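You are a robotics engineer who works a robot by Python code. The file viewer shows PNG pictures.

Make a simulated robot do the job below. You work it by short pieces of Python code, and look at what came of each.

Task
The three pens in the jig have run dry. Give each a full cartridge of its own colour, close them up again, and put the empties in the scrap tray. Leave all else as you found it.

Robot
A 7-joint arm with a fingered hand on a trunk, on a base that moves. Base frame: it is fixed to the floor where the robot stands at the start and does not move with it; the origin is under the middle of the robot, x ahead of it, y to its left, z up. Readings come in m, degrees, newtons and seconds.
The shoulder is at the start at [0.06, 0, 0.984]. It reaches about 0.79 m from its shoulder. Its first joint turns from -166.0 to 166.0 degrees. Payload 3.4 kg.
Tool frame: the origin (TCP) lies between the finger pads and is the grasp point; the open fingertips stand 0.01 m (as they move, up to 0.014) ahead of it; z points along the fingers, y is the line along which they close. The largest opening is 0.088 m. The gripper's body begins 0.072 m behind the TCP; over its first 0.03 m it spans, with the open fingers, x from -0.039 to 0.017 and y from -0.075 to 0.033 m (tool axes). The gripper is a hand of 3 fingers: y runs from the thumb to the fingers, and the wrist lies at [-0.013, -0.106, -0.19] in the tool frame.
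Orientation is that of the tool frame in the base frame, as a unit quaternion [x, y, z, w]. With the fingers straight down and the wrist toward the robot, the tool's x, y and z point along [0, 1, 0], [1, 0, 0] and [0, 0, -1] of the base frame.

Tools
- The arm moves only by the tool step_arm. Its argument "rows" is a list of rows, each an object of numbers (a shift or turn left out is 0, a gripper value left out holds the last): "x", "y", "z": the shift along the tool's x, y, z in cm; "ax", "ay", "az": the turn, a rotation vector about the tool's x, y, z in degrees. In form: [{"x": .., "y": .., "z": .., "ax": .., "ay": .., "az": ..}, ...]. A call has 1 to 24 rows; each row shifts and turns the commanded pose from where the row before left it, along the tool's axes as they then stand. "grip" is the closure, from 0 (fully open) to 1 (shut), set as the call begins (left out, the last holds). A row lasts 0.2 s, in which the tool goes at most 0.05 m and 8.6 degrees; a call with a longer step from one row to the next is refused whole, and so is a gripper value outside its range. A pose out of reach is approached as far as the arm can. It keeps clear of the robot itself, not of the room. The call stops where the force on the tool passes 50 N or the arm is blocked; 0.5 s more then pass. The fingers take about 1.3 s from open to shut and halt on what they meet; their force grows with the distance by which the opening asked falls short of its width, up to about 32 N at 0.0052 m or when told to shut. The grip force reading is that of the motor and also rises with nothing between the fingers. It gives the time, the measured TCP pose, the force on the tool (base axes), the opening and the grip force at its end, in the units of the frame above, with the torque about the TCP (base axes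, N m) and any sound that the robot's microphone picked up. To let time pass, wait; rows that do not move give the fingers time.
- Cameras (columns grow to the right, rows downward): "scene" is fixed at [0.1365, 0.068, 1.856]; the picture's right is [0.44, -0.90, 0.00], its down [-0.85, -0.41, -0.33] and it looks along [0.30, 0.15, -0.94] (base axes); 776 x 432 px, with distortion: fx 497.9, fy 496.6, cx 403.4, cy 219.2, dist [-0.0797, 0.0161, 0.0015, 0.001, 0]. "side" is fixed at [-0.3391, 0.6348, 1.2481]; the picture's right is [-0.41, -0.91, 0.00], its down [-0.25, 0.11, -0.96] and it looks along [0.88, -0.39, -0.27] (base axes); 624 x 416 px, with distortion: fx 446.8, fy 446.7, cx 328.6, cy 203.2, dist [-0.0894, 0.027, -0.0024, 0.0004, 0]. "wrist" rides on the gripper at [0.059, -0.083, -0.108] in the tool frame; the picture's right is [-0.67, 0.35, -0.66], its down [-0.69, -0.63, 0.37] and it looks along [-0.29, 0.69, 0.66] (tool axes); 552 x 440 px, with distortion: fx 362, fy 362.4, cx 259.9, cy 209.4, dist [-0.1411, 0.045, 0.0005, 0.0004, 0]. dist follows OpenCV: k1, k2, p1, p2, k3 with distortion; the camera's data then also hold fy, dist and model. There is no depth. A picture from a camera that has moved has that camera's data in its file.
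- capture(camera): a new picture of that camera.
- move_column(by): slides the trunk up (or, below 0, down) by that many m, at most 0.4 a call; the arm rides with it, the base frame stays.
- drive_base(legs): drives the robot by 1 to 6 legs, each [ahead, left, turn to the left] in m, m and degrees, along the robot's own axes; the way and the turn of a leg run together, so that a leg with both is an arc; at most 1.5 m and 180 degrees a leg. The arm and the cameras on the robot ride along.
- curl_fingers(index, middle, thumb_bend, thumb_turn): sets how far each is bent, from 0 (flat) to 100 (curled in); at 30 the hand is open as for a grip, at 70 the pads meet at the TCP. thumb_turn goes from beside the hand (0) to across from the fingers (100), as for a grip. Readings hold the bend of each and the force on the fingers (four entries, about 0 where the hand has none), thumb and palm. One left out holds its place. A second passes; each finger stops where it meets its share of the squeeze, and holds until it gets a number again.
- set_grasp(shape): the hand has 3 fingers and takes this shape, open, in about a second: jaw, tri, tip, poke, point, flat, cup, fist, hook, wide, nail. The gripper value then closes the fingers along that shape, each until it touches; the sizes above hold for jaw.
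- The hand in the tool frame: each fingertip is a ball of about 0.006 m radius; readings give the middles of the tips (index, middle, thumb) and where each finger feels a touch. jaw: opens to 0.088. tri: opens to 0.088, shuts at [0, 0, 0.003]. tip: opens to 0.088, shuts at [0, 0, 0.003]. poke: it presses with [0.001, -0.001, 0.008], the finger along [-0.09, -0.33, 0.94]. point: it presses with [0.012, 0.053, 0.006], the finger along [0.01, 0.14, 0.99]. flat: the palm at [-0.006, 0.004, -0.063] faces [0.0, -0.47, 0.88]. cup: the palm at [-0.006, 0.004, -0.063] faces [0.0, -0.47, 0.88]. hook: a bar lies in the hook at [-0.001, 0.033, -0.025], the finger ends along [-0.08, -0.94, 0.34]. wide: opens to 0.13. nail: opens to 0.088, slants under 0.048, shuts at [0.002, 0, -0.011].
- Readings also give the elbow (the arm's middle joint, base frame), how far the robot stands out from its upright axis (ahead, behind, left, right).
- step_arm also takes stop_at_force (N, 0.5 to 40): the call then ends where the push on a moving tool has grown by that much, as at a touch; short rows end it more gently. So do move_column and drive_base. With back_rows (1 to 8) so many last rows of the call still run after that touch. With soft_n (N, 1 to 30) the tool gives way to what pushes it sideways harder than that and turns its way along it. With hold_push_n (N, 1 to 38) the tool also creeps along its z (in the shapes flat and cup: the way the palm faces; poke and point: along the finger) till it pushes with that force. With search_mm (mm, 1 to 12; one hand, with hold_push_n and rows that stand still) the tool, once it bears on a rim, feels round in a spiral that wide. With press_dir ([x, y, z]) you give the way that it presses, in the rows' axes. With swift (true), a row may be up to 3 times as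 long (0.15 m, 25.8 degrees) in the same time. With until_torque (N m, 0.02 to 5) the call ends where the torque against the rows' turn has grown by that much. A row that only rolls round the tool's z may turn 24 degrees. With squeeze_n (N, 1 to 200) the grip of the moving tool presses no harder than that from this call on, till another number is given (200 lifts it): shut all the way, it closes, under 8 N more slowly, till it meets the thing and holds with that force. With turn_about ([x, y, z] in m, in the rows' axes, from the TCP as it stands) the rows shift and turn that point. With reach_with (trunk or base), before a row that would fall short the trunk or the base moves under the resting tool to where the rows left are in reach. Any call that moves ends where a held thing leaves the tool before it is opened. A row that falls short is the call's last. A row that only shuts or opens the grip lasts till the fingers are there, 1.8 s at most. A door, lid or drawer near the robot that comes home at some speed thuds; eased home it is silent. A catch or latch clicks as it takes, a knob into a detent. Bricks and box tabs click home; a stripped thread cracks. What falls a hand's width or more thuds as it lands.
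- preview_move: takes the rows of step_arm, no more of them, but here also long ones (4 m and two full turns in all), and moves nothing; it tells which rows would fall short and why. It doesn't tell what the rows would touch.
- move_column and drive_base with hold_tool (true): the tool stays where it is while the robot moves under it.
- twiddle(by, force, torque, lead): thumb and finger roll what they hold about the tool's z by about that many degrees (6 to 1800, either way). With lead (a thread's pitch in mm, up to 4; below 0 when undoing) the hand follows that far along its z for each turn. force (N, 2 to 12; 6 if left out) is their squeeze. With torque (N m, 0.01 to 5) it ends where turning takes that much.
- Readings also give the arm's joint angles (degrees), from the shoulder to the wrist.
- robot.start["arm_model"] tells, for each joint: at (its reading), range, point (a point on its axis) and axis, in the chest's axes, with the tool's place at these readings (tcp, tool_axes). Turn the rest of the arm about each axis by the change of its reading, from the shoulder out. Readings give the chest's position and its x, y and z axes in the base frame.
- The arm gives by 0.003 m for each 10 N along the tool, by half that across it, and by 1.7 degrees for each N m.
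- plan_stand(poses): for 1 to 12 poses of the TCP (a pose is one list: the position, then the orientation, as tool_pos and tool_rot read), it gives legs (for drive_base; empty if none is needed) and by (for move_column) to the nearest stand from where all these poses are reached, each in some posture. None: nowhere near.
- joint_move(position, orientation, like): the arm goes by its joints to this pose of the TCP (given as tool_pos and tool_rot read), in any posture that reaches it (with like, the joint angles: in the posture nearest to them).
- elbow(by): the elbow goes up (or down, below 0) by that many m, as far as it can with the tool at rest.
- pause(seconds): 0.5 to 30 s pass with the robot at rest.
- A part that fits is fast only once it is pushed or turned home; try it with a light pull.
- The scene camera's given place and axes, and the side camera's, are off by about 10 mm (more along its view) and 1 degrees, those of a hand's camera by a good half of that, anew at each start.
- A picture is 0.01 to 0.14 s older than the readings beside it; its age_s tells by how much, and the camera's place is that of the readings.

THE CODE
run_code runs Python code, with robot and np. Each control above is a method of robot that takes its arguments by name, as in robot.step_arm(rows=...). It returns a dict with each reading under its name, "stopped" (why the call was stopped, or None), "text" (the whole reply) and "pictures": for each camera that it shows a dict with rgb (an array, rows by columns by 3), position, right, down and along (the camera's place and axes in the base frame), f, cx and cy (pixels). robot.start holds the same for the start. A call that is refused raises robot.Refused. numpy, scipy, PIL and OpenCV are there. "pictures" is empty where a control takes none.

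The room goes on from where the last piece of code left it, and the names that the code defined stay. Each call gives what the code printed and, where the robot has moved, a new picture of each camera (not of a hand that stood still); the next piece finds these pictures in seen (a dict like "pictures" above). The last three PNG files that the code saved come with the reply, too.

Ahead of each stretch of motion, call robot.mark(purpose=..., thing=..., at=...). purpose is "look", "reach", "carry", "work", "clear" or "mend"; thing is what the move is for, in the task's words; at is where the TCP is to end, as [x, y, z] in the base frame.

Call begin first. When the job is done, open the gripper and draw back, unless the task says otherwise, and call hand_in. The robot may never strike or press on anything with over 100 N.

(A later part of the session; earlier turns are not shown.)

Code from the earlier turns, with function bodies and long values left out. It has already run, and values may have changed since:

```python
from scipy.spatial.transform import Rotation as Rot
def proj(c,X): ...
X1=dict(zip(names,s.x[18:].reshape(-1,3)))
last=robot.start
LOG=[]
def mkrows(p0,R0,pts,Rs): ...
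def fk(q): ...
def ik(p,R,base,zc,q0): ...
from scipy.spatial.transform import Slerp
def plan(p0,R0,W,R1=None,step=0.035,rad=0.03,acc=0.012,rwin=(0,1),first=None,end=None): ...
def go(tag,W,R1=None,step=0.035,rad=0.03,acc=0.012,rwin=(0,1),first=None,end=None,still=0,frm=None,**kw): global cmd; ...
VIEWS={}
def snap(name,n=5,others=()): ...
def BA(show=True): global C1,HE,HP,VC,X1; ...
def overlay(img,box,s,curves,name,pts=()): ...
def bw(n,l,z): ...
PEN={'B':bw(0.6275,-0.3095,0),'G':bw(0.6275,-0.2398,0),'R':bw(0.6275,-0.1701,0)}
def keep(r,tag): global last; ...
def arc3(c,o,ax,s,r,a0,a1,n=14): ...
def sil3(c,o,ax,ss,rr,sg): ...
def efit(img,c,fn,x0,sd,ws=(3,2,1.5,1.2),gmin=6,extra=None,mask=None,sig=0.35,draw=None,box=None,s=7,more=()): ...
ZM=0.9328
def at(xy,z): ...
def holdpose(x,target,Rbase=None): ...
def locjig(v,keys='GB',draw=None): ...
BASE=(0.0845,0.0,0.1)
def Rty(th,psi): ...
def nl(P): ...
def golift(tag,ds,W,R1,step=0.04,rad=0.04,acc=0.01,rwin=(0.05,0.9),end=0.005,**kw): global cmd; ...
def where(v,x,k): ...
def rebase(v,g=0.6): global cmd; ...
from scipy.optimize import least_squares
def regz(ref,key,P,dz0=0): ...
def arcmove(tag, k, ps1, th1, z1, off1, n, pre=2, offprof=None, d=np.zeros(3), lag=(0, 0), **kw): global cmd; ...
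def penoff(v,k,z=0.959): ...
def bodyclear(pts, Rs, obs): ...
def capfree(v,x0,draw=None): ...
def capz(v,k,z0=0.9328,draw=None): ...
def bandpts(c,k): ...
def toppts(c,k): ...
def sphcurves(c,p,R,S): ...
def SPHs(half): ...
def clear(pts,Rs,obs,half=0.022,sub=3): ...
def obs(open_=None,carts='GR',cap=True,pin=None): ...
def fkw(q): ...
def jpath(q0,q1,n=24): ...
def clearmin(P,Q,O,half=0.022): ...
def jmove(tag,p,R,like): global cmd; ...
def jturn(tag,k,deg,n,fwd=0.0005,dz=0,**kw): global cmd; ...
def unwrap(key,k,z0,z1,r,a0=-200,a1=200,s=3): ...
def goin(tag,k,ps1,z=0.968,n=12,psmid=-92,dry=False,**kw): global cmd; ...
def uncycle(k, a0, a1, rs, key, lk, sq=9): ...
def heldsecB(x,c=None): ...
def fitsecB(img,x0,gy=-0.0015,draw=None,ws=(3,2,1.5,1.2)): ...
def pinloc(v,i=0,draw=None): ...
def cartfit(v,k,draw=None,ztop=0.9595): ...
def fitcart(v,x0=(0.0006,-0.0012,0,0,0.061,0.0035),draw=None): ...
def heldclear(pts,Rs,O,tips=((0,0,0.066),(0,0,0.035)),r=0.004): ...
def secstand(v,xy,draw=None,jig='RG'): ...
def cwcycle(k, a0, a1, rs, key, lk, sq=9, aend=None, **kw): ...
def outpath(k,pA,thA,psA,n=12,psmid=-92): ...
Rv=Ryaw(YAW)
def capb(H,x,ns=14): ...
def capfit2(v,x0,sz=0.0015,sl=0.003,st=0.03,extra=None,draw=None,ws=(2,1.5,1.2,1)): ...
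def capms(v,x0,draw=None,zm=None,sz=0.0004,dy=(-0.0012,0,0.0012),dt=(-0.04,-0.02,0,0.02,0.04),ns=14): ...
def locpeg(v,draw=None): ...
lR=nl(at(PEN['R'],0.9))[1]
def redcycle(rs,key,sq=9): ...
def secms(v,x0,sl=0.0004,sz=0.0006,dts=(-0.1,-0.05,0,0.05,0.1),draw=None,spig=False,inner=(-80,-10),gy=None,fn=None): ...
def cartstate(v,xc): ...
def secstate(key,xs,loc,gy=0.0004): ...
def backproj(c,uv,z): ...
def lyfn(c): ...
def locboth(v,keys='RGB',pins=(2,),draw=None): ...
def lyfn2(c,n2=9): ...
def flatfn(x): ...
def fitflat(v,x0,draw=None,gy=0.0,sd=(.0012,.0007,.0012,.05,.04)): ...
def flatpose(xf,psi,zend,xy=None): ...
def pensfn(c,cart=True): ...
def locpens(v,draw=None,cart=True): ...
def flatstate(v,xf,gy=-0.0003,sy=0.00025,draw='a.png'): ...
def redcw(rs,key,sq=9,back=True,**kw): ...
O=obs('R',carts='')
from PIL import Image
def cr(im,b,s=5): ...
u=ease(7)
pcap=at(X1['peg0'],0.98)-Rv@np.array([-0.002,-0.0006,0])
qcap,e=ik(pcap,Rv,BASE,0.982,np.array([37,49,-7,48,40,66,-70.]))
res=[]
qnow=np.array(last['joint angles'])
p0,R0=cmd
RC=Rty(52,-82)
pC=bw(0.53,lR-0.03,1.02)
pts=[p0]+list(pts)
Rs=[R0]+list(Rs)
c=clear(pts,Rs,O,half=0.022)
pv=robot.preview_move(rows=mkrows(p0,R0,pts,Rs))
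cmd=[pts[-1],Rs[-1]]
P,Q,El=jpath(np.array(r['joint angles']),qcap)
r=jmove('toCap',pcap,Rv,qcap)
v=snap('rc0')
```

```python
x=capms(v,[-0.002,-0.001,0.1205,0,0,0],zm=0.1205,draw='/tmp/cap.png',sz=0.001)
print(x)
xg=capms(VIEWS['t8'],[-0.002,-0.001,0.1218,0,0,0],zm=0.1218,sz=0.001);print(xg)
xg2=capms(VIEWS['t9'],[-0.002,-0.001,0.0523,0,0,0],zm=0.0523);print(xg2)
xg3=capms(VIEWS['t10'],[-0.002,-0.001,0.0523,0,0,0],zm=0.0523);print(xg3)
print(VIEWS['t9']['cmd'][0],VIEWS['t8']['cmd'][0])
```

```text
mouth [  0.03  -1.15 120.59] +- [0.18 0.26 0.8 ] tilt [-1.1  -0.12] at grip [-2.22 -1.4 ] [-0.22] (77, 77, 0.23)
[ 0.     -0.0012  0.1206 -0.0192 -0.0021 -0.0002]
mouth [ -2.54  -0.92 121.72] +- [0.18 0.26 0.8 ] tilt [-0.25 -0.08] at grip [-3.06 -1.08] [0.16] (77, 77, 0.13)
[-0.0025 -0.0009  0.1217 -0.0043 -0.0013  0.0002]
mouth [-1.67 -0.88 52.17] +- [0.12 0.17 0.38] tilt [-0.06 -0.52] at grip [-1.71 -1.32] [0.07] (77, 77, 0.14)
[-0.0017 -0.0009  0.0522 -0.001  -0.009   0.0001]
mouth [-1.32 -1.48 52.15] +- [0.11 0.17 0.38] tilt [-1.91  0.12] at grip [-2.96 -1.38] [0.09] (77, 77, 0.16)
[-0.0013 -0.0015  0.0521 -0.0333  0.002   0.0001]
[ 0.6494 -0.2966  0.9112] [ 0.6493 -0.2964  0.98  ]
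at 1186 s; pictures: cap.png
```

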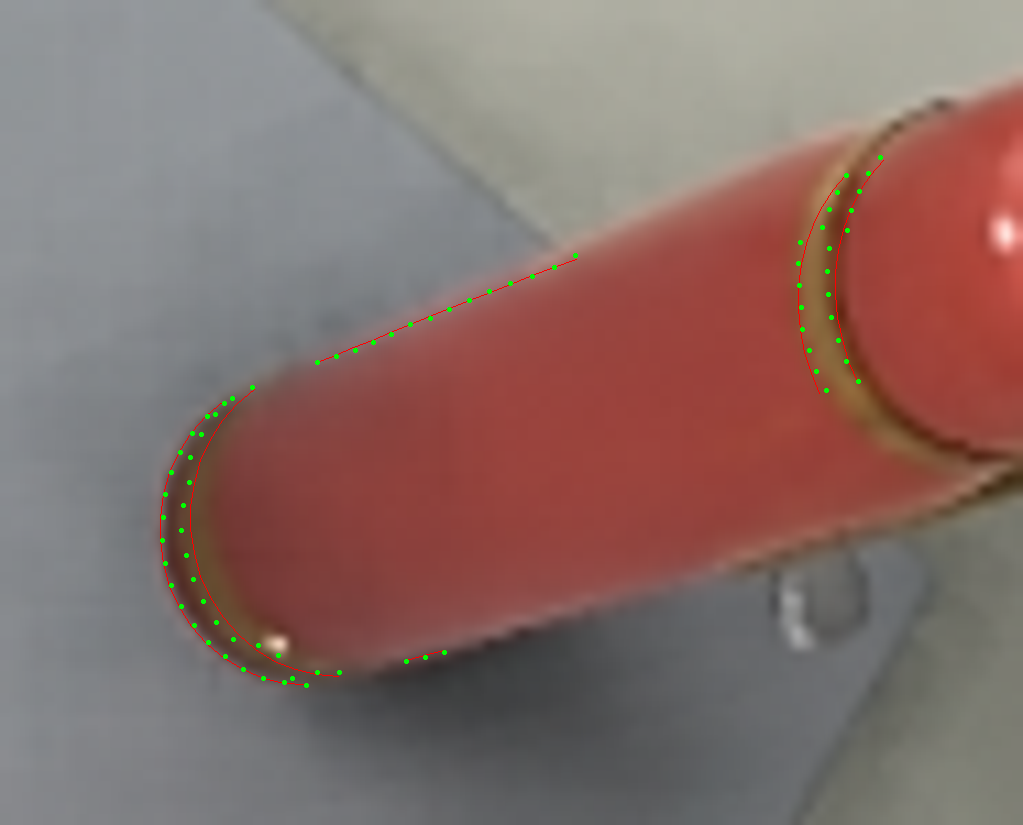

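```python
r=go('down',[np.r_[pcap[:2],0.9112]],step=0.02,acc=0.008,end=0.004,grip=0.58)
v=snap('rc1');x=capms(v,[-0.002,-0.001,0.0523,0,0,0],zm=0.0523,draw='/tmp/cap.png');print(x)
for k in ('r0','r1','r2','r4'): print(k,end=' ');capms(VIEWS[k],[-0.002,-0.001,0.05,0,0,0],zm=0.0495,sz=0.001)
```

```text
down | t 1188.5 pos [0.6496, -0.2964, 0.912] F [-0.2, 0.4, 1.0] M [0.0, 0.01, 0.01] gap 0.0361 gf 0.0 stop None []
   rows 6 err mm [ 0.3 -0.   0.8] rot err [-0.03  0.16  0.03] q [35.4, 50.2, -9.7, 51.0, 43.3, 64.3, -72.7]
mouth [-1.05 -1.09 52.38] +- [0.12 0.17 0.38] tilt [ 0.14 -0.92] at grip [-0.93 -1.88] [-0.64] (77, 77, 0.23)
[-0.001  -0.0011  0.0524  0.0024 -0.016  -0.0006]
r0 mouth [-2.35 -0.75 49.41] +- [0.23 0.33 0.76] tilt [-0.17 -0.27] at grip [-2.48 -0.98] [-0.13] (77, 77, 0.31)
r1 mouth [-2.39 -1.24 49.1 ] +- [0.23 0.33 0.76] tilt [-1.41  0.49] at grip [-3.53 -0.85] [-0.2] (76, 77, 0.27)
r2 mouth [-1.33 -0.08 48.93] +- [0.22 0.34 0.76] tilt [-1.45 -2.47] at grip [-2.5  -2.06] [-0.45] (67, 77, 0.19)
r4 mouth [-1.28 -0.31 49.05] +- [0.22 0.34 0.76] tilt [-2.88 -0.45] at grip [-3.59 -0.67] [0.04] (76, 77, 0.27)
at 1188 s; pictures: scene, wrist, side, cap.png
```

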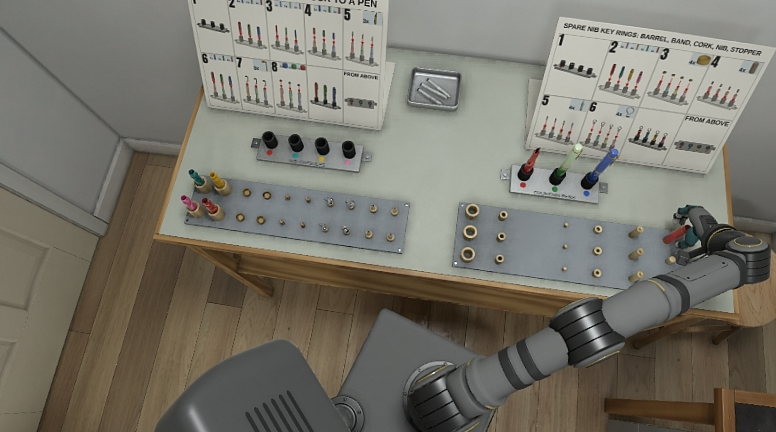

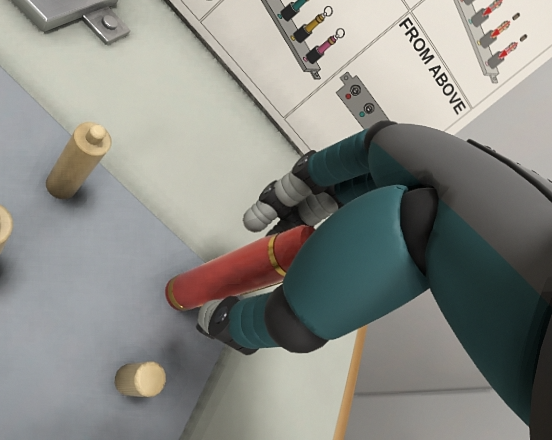

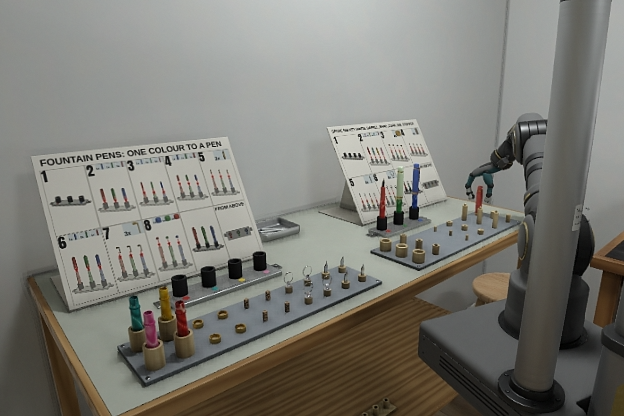

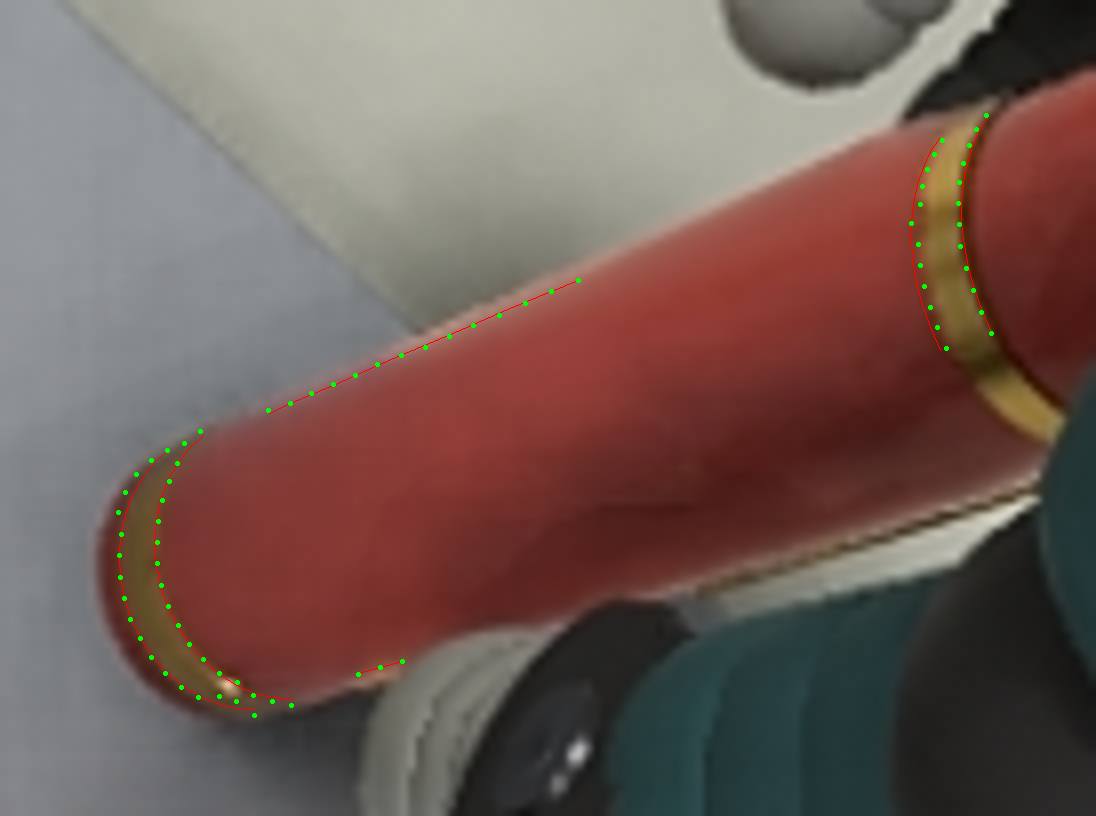

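```python
def redimg(v):
    a=v['img'].astype(float);R_,G_,B_=a[...,0],a[...,1],a[...,2]
    im=np.stack([np.clip(R_-G_,-10,55)*3+30,np.clip(G_-B_,0,60)*2,np.zeros_like(R_)],-1)
    return dict(v,img=im.astype(v['img'].dtype))
x=capms(redimg(v),[-0.002,-0.001,0.0523,0,0,0],zm=0.0523,draw='/tmp/cap.png')
for k in ('r0','r1','r2','r4'): print(k,end=' ');capms(redimg(VIEWS[k]),[-0.002,-0.001,0.05,0,0,0],zm=0.0493,sz=0.0005)
```

```text
mouth [-1.17 -1.09 52.36] +- [0.12 0.17 0.38] tilt [ 0.09 -0.77] at grip [-1.09 -1.76] [-0.09] (77, 77, 0.2)
r0 mouth [-2.3  -0.68 49.25] +- [0.14 0.2  0.46] tilt [-0.19 -0.59] at grip [-2.46 -1.16] [-0.09] (77, 77, 0.18)
r1 mouth [-2.36 -0.98 49.25] +- [0.14 0.2  0.46] tilt [-1.7   0.02] at grip [-3.73 -0.96] [-0.09] (76, 77, 0.21)
r2 mouth [-1.13 -0.46 49.12] +- [0.14 0.21 0.46] tilt [-3.27 -0.62] at grip [-3.76 -0.95] [0.03] (75, 77, 0.25)
r4 mouth [-1.35 -0.06 49.31] +- [0.14 0.21 0.46] tilt [-3.13 -0.74] at grip [-3.88 -0.65] [-0.05] (75, 77, 0.18)
at 1188 s; pictures: cap.png
```

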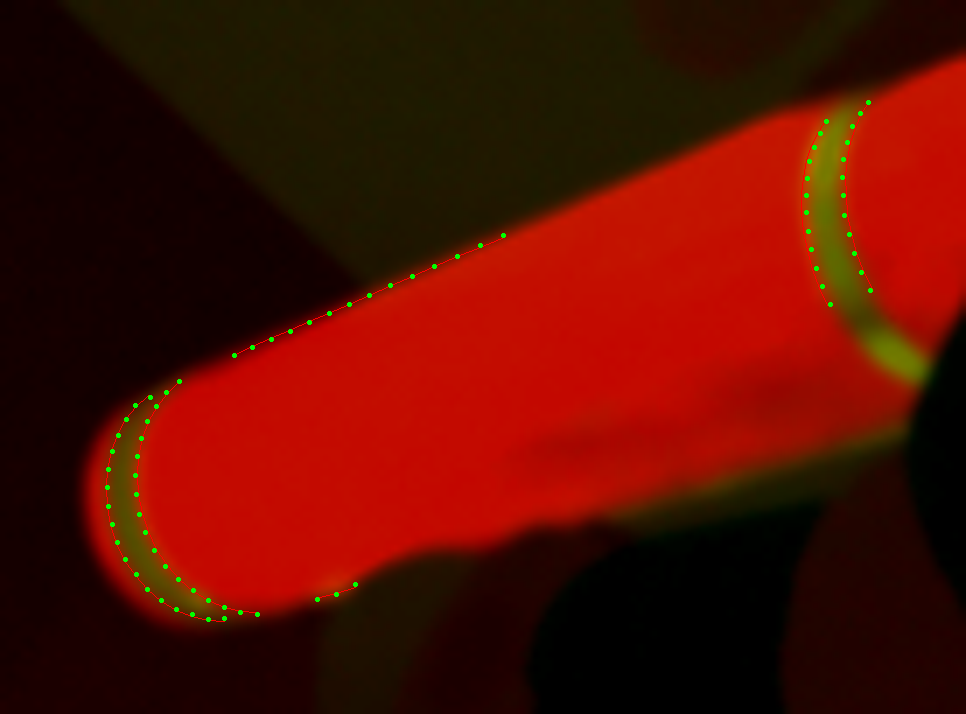

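```python
p0,R0=cmd;d=R0@np.array([0.0016,-0.0005,0])
r=keep(robot.step_arm(rows=mkrows(p0,R0,[p0+d]*4,[R0]*4),grip=1,squeeze_n=12),'grip');cmd=[p0+d,R0]
print(r['fingertips'],r['finger forces'],r['touch'])
v=snap('rc2');x=capms(redimg(v),[-0.002,-0.001,0.0523,0,0,0],zm=0.0523,draw='/tmp/cap.png')
for t,r_ in LOG:
    if 871<r_['clock']<881: print(t,r_['fingertips'],r_['finger forces'],r_['touch'])
```

```text
grip | t 1189.8 pos [0.6475, -0.2958, 0.9123] F [2.0, 0.1, 1.2] M [0.0, 0.0, 0.0] gap 0.0116 gf 5.4 stop None ['mean force: [-0.13, -0.1, 0.1]']
[[0.0048, 0.0102, 0.0031], [-0.0107, 0.0133, 0.0025], [0.0003, -0.014, 0.0028]] [1.0, 0.4, 0.1, 0.1, 1.2, 0.0] [[0.0031, 0.0067, 0.0044], [-0.0064, 0.0079, 0.0034], [-0.0019, -0.0098, 0.0031]]
mouth [-3.1   0.14 52.35] +- [0.12 0.17 0.38] tilt [ 0.32 -0.98] at grip [-2.82 -0.7 ] [-0.08] (77, 77, 0.18)
grip [[0.0062, 0.009, 0.0031], [-0.0092, 0.0101, 0.0036], [-0.0004, -0.0141, 0.002]] [4.0, 3.2, 0.0, 0.0, 6.2, 0.0] [[0.0027, 0.0061, 0.0029], [-0.0074, 0.007, 0.003], [-0.0011, -0.0098, 0.0024]]
toPen [[0.0053, 0.0075, 0.0029], [-0.0095, 0.0085, 0.0033], [-0.0004, -0.0141, 0.002]] [3.9, 3.5, 0.0, 0.0, 6.1, 0.1] [[0.0018, 0.005, 0.0028], [-0.0081, 0.007, 0.0026], [-0.0004, -0.0103, 0.0015]]
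overNib [[0.0063, 0.008, 0.003], [-0.0102, 0.0097, 0.0027], [-0.0008, -0.014, 0.0024]] [2.8, 3.8, 0.0, 0.1, 5.9, 0.1] [[0.0034, 0.0064, 0.0031], [-0.0072, 0.0069, 0.0028], [-0.0024, -0.0101, 0.0025]]
home [[0.0055, 0.0085, 0.0027], [-0.009, 0.0102, 0.0032], [0.0002, -0.0127, 0.0023]] [7.7, 8.3, 0.0, 0.1, 11.4, 0.0] [[0.0022, 0.0052, 0.0023], [-0.0077, 0.0064, 0.0026], [-0.0015, -0.009, 0.002]]
at 1190 s; pictures: scene, wrist, side, cap.png
```

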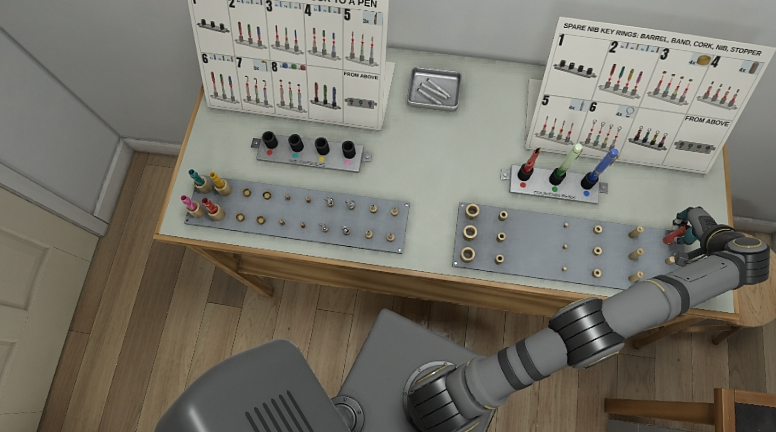

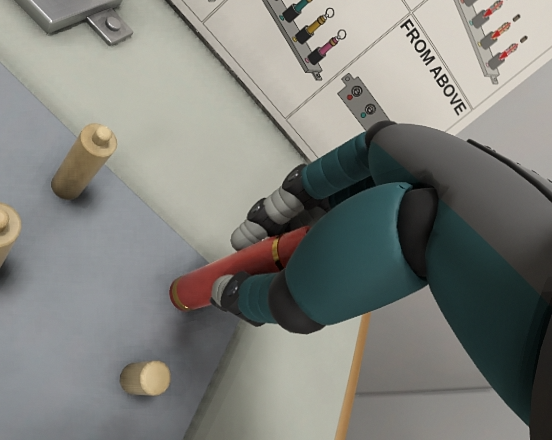

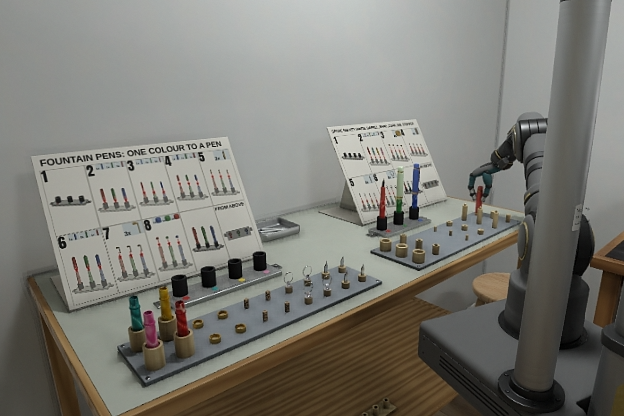

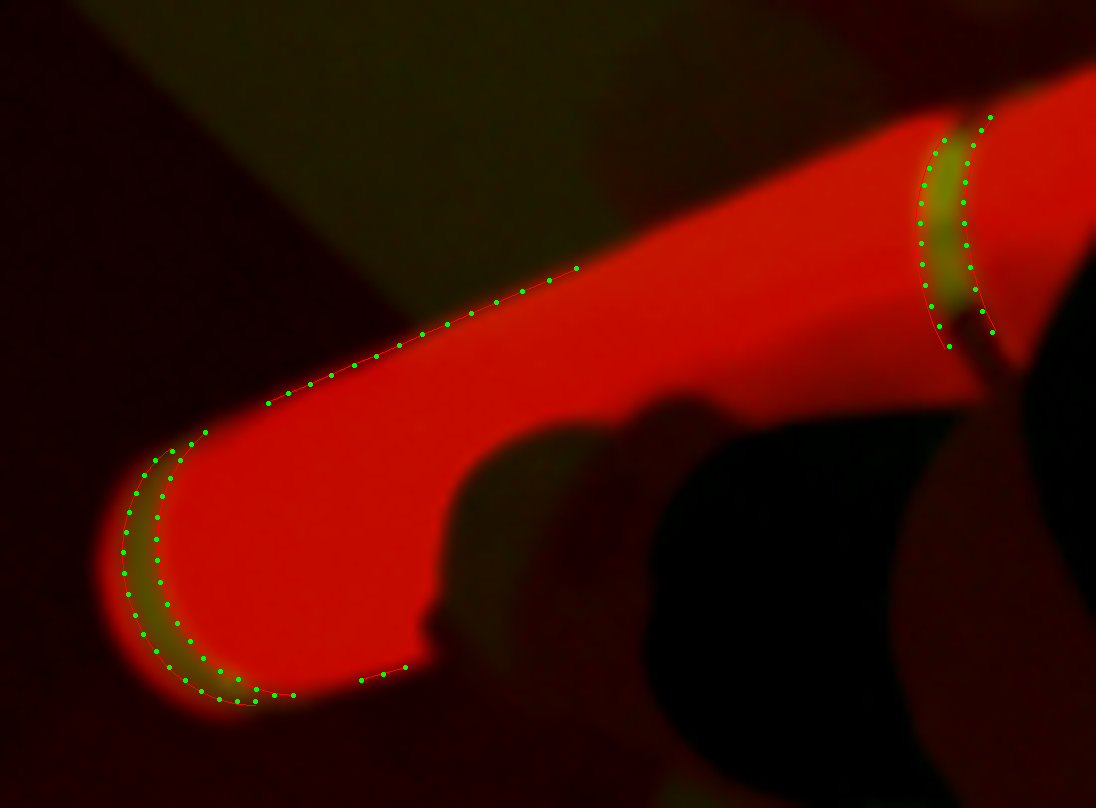

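```python
r=keep(robot.pause(seconds=0.6),'wait');print(r['fingertips'],r['finger forces'],r['touch'])
v=snap('rc3');x=capms(redimg(v),[-0.002,-0.001,0.0523,0,0,0],zm=0.0523)
pe,Re=holdpose(x,at(PEN['R'],1.011),Rv)
W=[bw(0.545,-0.40,1.03),bw(0.570,-0.31,1.066),bw(0.580,-0.225,1.068),pe]
ds=[0.005,0.015,0.030]
pts0=[cmd[0]+[0,0,d] for d in ds]
pts,Rs=plan(pts0[-1],cmd[1],[pts0[-1]+[0,0,0.018]]+W,Re,0.04,0.04,0.01,(0.05,0.9),0.018,0.005)
P=[cmd[0]]+pts0+list(pts);Q=[cmd[1]]*4+list(Rs)
O2=obs('R',carts='',cap=False)
print(len(P),heldclear(P,Q,O2,tips=((-0.002,0,0.0523),(-0.002,0,0.035),(-0.002,0,0.02)),r=0.0095));print(clear(P,Q,O2,half=0.016))
print(np.round([np.r_[nl(p)[:2],p[2]] for p in P],3))
print(robot.preview_move(rows=mkrows(P[0],Q[0],P[1:],Q[1:]))['text'])
```

```text
wait | t 1190.4 pos [0.6475, -0.2958, 0.9123] F [0.6, -0.1, -0.1] M [0.0, 0.01, 0.0] gap 0.0091 gf 8.2 stop None ['mean force: [-0.09, -0.11, 0.17]']
[[0.0051, 0.0118, 0.0023], [-0.0094, 0.0129, 0.0044], [0.0014, -0.0118, 0.0028]] [4.3, 5.6, 0.0, 0.1, 8.3, 0.1] [[0.0018, 0.0088, 0.0035], [-0.0082, 0.0097, 0.0047], [-0.0003, -0.006, 0.003]]
mouth [-2.95  0.31 52.32] +- [0.12 0.17 0.38] tilt [-0.47  0.57] at grip [-3.36  0.8 ] [-0.04] (77, 77, 0.24)
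17 {'penB': 38, 'penG': 22, 'penR': 0, 'tall0': 36, 'tall1': 59, 'tall2': 99}
{'penB': (44, 9.7, 0), 'penG': (39, 12.3, 1), 'penR': (52, 15.0, 0), 'tall0': (56, 0.0, 0), 'tall1': (65, 0.0, 5), 'tall2': (89, 0.0, 5)}
[[ 0.524 -0.483  0.911]
 [ 0.524 -0.483  0.916]
 [ 0.524 -0.483  0.926]
 [ 0.524 -0.483  0.941]
 [ 0.525 -0.478  0.957]
 [ 0.529 -0.461  0.977]
 [ 0.536 -0.434  1.001]
 [ 0.544 -0.405  1.023]
 [ 0.553 -0.373  1.041]
 [ 0.562 -0.339  1.054]
 [ 0.57  -0.303  1.064]
 [ 0.575 -0.266  1.067]
 [ 0.584 -0.229  1.067]
 [ 0.6   -0.2    1.066]
 [ 0.615 -0.182  1.064]
 [ 0.624 -0.17   1.064]
 [ 0.627 -0.167  1.063]]
every row is in reach
fingertips at the last pose, as now bent (base frame): [[0.657, 0.046, 1.06], [0.663, 0.032, 1.059], [0.637, 0.035, 1.06]]
at 1190 s; pictures: scene, wrist, side
```

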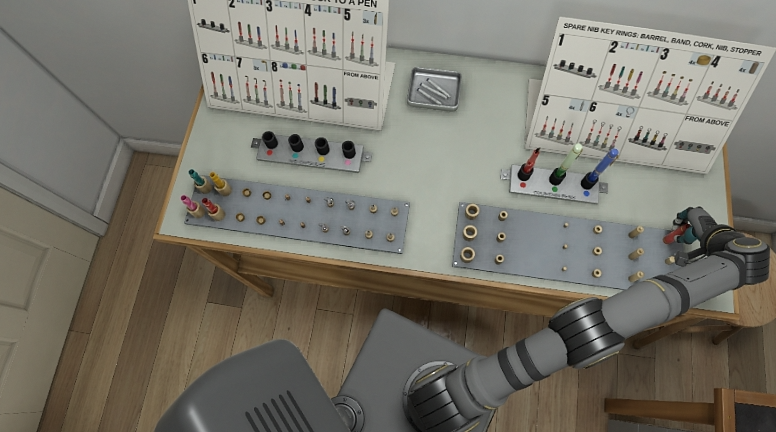

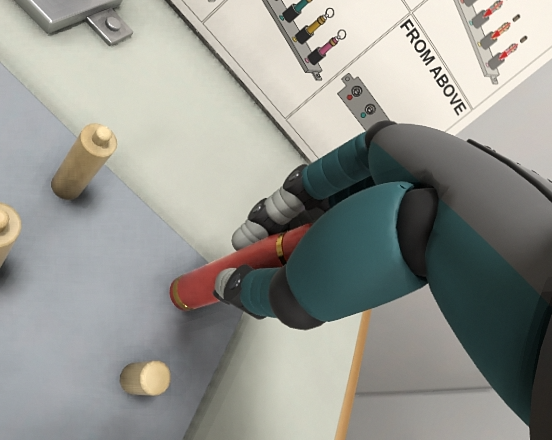

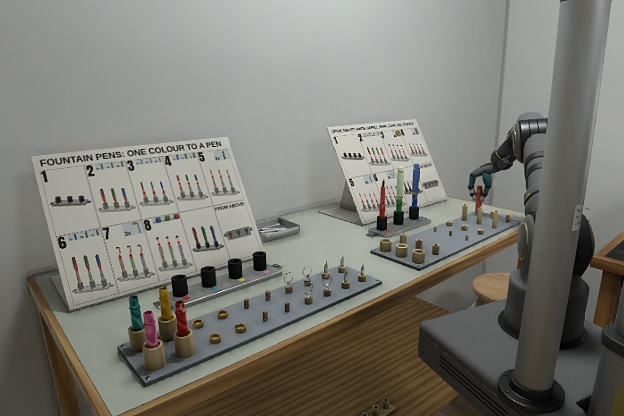

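```python
robot.mark(purpose='carry',thing='red pen cap',at=[float(a) for a in pe])
r=golift('toPen',ds,W,Re)
v=snap('rc4');v['k']='R';p,R=locjig(v,'RG')
x=capms(redimg(v),x,zm=0.0523,draw='/tmp/cap.png');E=where(v,x,'R')
```

```text
toPen | t 1194.8 pos [0.6465, 0.0378, 1.0623] F [0.7, -0.3, 0.2] M [-0.01, 0.0, -0.01] gap 0.0073 gf 8.5 stop None []
   rows 16 [[0.0039, 0.0059, 0.002], [-0.0097, 0.0101, 0.0043], [0.0011, -0.0078, 0.002]] [2.5, 4.5, 0.0, 0.0, 8.7, 0.0] [-2.6, 12.9, -4.4, 79.8, 15.5, 52.2, -25.2]
loc [-0.02  3.01 -0.77 -0.01  0.  ] (96, 96, 0.08) true [0.6456 0.0359 1.0625] true-cmd [-1.76 -1.49 -0.8 ] [-0.07 -0.16 -0.03]
mouth [ 2.6   6.12 52.39] +- [0.11 0.19 0.38] tilt [-9.16 -3.51] at grip [-5.3   3.09] [-0.35] (49, 77, 0.24)
end off axis mm [ 2.17  5.52 69.16] lean deg [-1.32 -9.45]
at 1195 s; pictures: scene, wrist, side, cap.png
```

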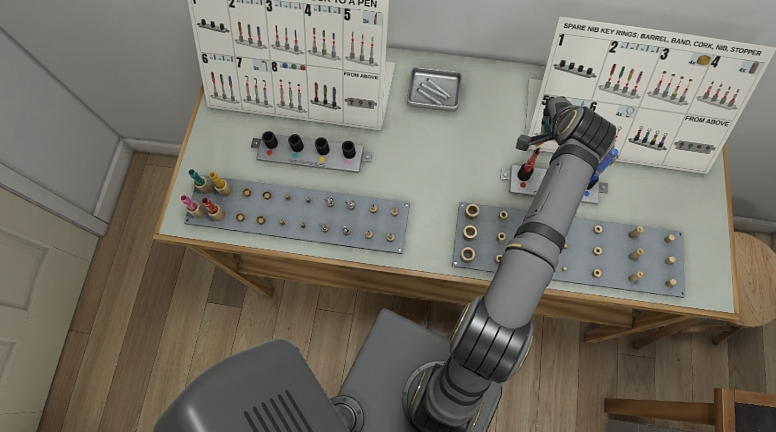

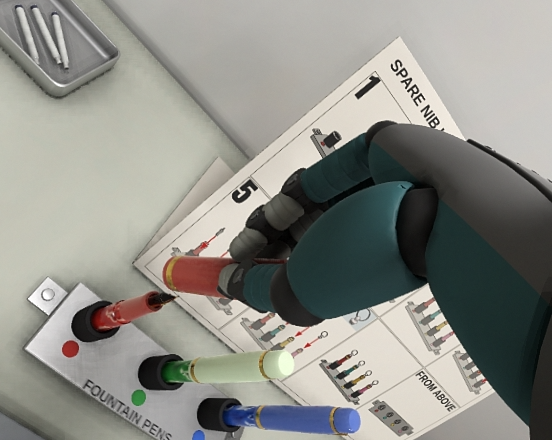

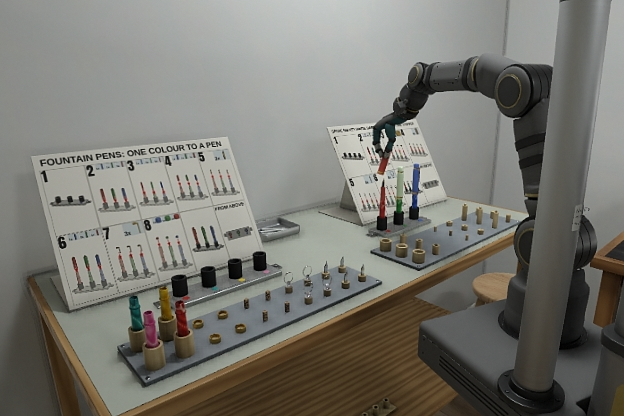

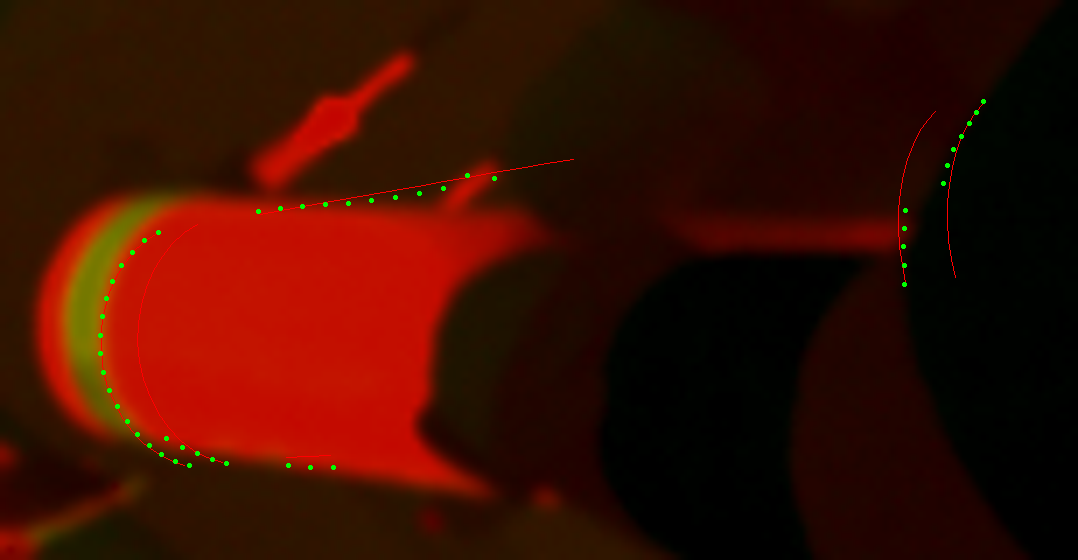

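```python
v=VIEWS['rc4'];vr=redimg(v)
def capc(H,x):
    o=x[:3];ax=np.array([x[3],x[4],-1.])
    zz=np.linspace(0.010,0.068,24);rr=np.interp(zz,[0,0.02,0.04,0.06,0.073],[.0088,.0089,.0089,.0086,.0082])+x[5]
    return [arc3(H,o,ax,0.0029,.0088,-72,72,18),arc3(H,o,ax,0.0074,.0088,-72,72,18),arc3(H,o,ax,0.0,.0086,-60,60,14),
            sil3(H,o,ax,zz[:10],rr[:10],-1),sil3(H,o,ax,zz[:10],rr[:10],1)]
im=v['img'];Image.fromarray(cr(im,(140,190,330,330),9)).save('/tmp/a.png')
Image.fromarray(cr(seen['side']['rgb'],(355,115,425,235),8)).save('/tmp/b.png')
print(last['touch'],last['fingertips'],last['bend'])
```

```text
[[0.0008, 0.0043, 0.0044], [-0.0079, 0.0081, 0.0036], [-0.0049, -0.0084, 0.0067]] [[0.0039, 0.0059, 0.002], [-0.0097, 0.0101, 0.0043], [0.0011, -0.0078, 0.002]] [71.0, 65.0, 68.0, 100.0]
at 1195 s; pictures: a.png, b.png
```

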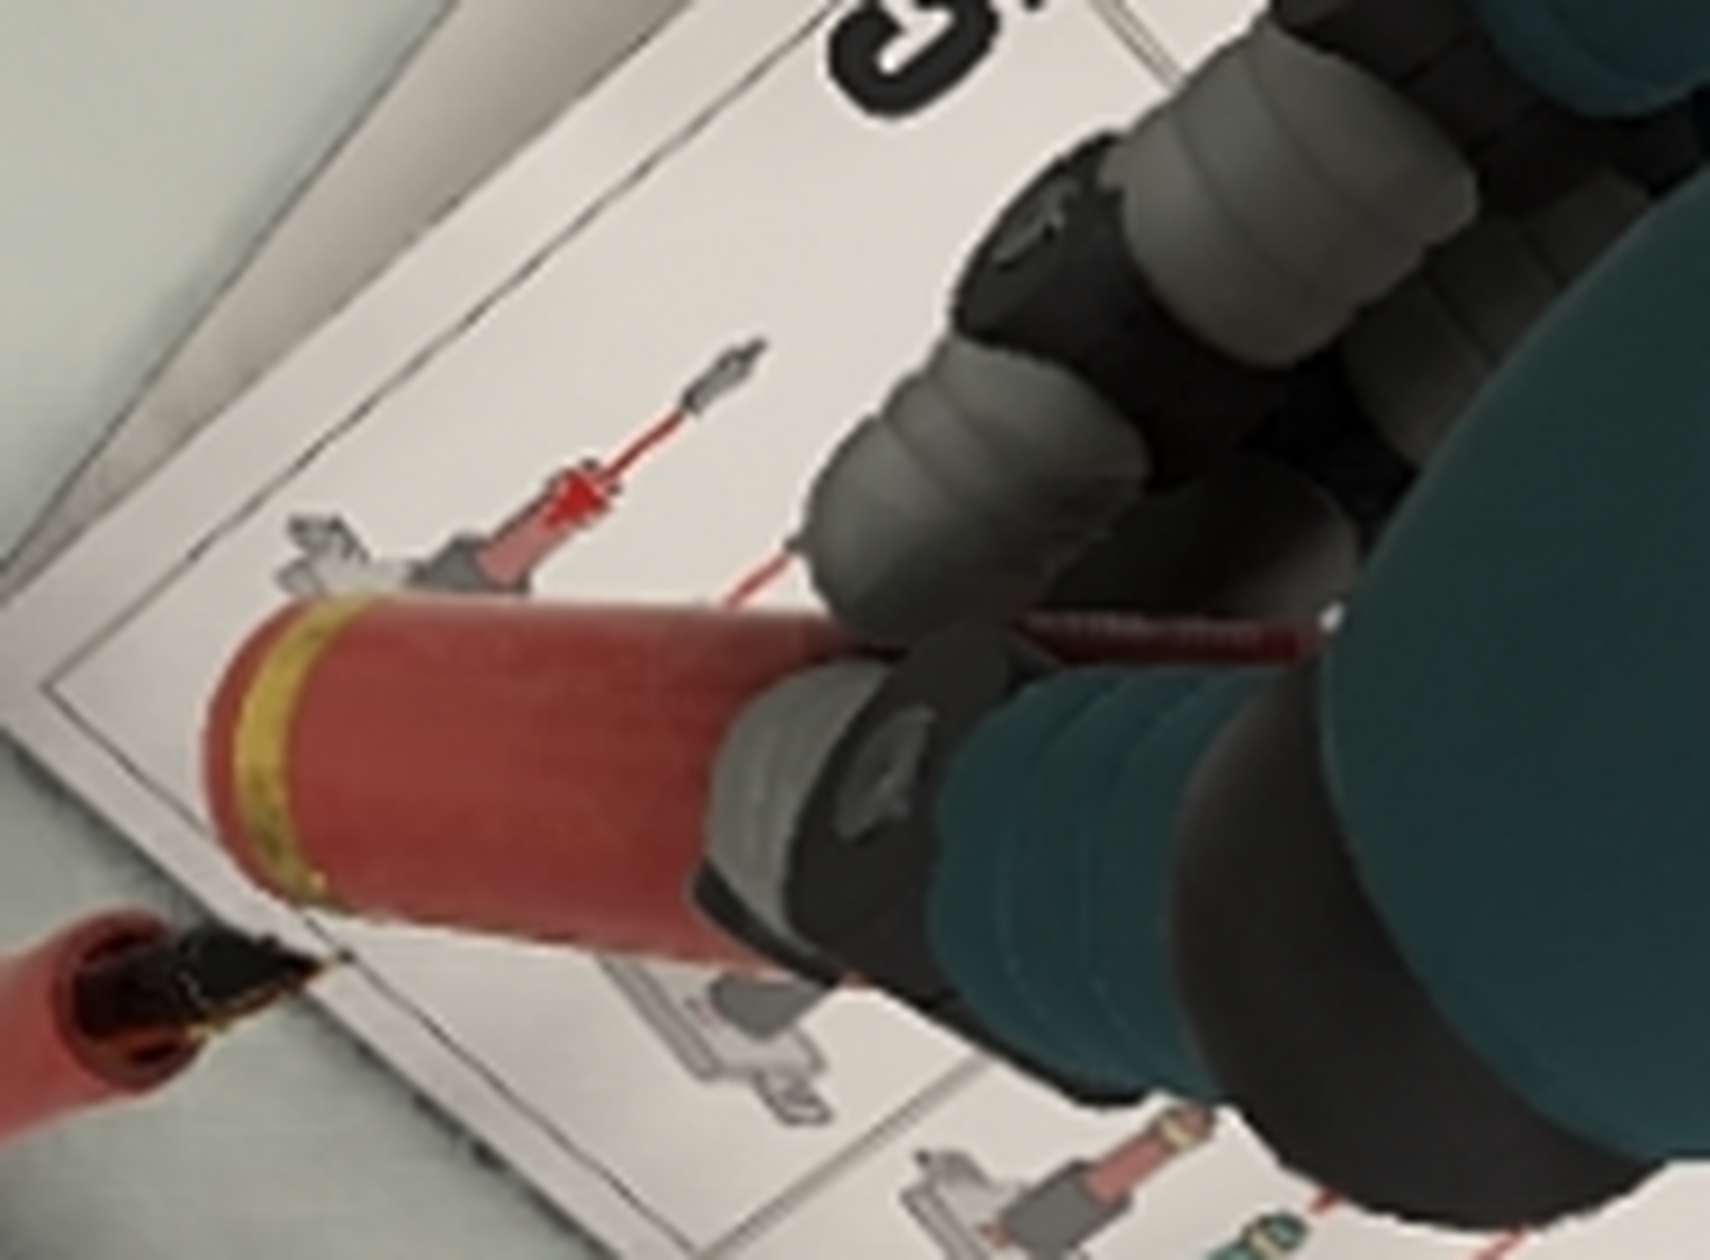

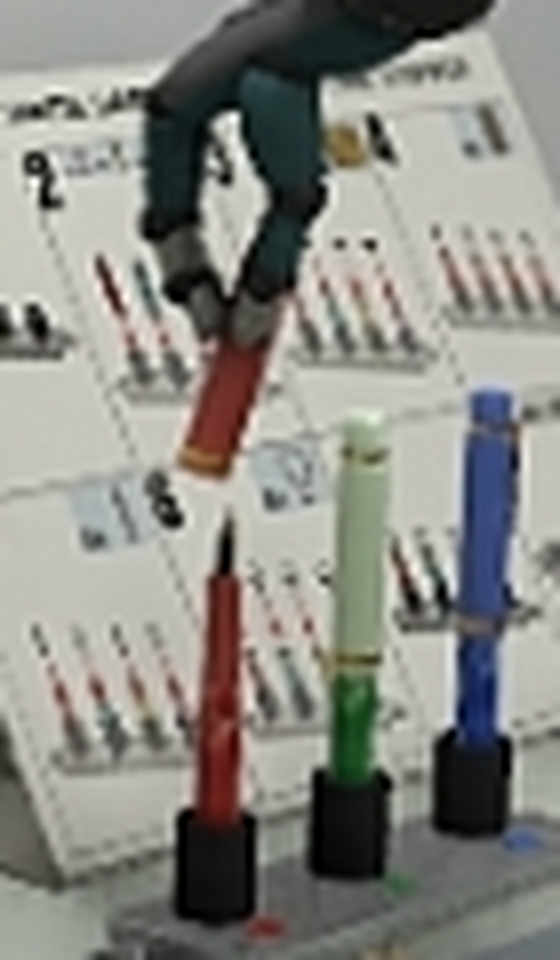

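```python
def capc2(H,x):
    o=x[:3];ax=np.array([x[3],x[4],-1.]);ax=ax/np.linalg.norm(ax)
    zz=np.linspace(0.010,0.068,24);rr=np.interp(zz,[0,0.02,0.04,0.06,0.073],[.0088,.0089,.0089,.0086,.0082])+x[5]
    return [arc3(H,o,ax,0.0029,.0088,-72,72,18),arc3(H,o,ax,0.0074,.0088,-72,72,18),
            sil3(H,o,ax,zz[1:9],rr[1:9],-1),sil3(H,o,ax,zz[:11],rr[:11],1)]
out=[]
for tx in (-0.3,-0.4,-0.5):
  for ty in (-0.25,-0.12,0,0.1):
    # start from the picture: mouth ray
    for zm in (0.049,0.052):
        best=None
        x0=np.array([0.010,0.004,zm,tx,ty,0])
        # coarse match to hand-picked points
        def f(z):
            y=np.r_[z[:2],zm,tx,ty,0];c_=capc2(HE,y);a=proj(HE,c_[0]);return a[[0,9,17]].mean(0)-np.array([170.5,273.0])
        s=least_squares(f,x0[:2]*1.0,x_scale=0.001);x0[:2]=s.x
        xx,err,q=efit(vr['img'],HE,lambda y:capc2(HE,y),x0,[.004,.004,.003,.1,.1,.00015],ws=(4,3,2,1.5,1.2,1))
        out.append((q[0]-40*q[2],xx,err,q))
out.sort(key=lambda a:-a[0])
for s,xx,err,q in out[:8]:
    print((xx[:3]*1000).round(1),np.degrees(np.arctan(xx[3:5])).round(1),(xx[5]*1000).round(2),'grip',((xx[:2]+xx[3:5]*(xx[2]-0.003))*1000).round(1),(err[:3]*1000).round(1),np.degrees(err[3:5]).round(1),q)
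xx,err,q=efit(vr['img'],HE,lambda y:capc2(HE,y),out[0][1],[.004,.004,.003,.1,.1,.00015],ws=(1.2,1),draw='/tmp/cap.png')
```

```text
[ 6.3  5.2 50.6] [-13.1 -10.5] -0.26 grip [-4.7 -3.6] [0.4 0.8 1.5] [0.9 0.6] (55, 55, 0.12)
[ 6.1  5.8 51.9] [-13.4 -10.2] -0.2 grip [-5.6 -3. ] [0.4 0.8 1.6] [0.9 0.6] (55, 55, 0.12)
[ 6.8  6.  54.2] [-10.2 -12.2] -0.3 grip [-2.3 -5.1] [0.4 0.8 1.6] [0.9 0.6] (55, 55, 0.17)
[ 9.4  3.7 52.5] [-28.8   2. ] 0.0 grip [-17.8   5.5] [0.4 0.9 1.8] [1.4 1. ] (55, 55, 0.18)
[ 9.4  3.7 52.4] [-28.7   1.7] -0.01 grip [-17.6   5.2] [0.4 0.9 1.8] [1.4 0.9] (55, 55, 0.18)
[ 9.4  3.8 52.5] [-28.9   2. ] 0.0 grip [-17.9   5.5] [0.4 0.9 1.8] [1.4 1. ] (55, 55, 0.18)
[ 9.4  3.8 52.6] [-29.    2.1] 0.02 grip [-18.2   5.7] [0.4 0.9 1.8] [1.4 1. ] (55, 55, 0.18)
[ 9.4  3.8 52.7] [-29.1   2.2] 0.01 grip [-18.3   5.8] [0.4 0.9 1.8] [1.4 1. ] (55, 55, 0.19)
at 1195 s; pictures: cap.png
```

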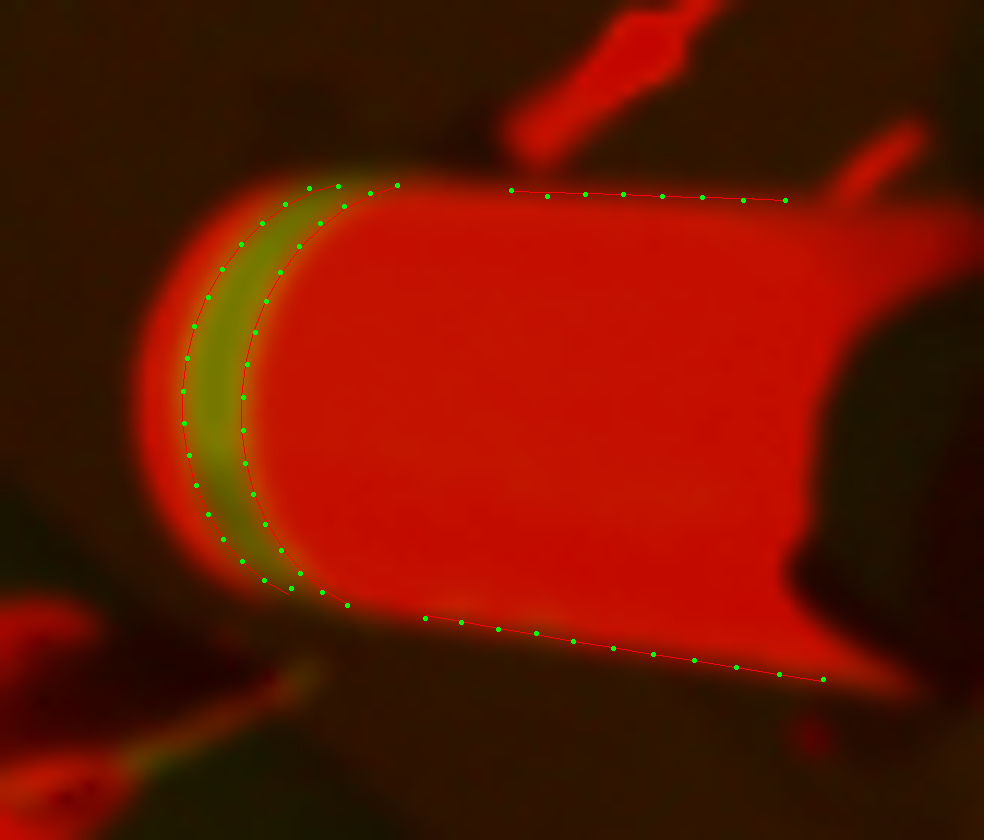

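```python
def capall(H,x):
    o=x[:3];ax=np.array([x[3],x[4],-1.]);ax=ax/np.linalg.norm(ax)
    zz=np.linspace(0.002,0.073,30);rr=np.interp(zz,[0,0.02,0.04,0.06,0.073],[.0088,.0089,.0089,.0086,.0082])
    return [arc3(H,o,ax,0.0029,.0088,-88,88,30),arc3(H,o,ax,0.0074,.0088,-88,88,30),arc3(H,o,ax,0.0,.0087,-88,88,30),arc3(H,o,ax,1.0067-ZM,.0081,-88,88,30),sil3(H,o,ax,zz,rr,-1),sil3(H,o,ax,zz,rr,1)]
s1=out[0][1];s2=out[3][1]
overlay(v['img'],(155,235,305,320),12,[(proj(HE,q),'cyan') for q in capall(HE,s1)]+[(proj(HE,q),'lime') for q in capall(HE,s2)],'/tmp/a.png',[])
x3=capms(redimg(VIEWS['rc3']),[-0.002,-0.001,0.0523,0,0,0],zm=0.0523)
overlay(VIEWS['rc3']['img'],(160,225,310,320),12,[(proj(HE,q),'cyan') for q in capall(HE,x3)],'/tmp/b.png',[])
```

```text
mouth [-2.95  0.31 52.32] +- [0.12 0.17 0.38] tilt [-0.47  0.57] at grip [-3.36  0.8 ] [-0.04] (77, 77, 0.24)
at 1195 s; pictures: a.png, b.png
```

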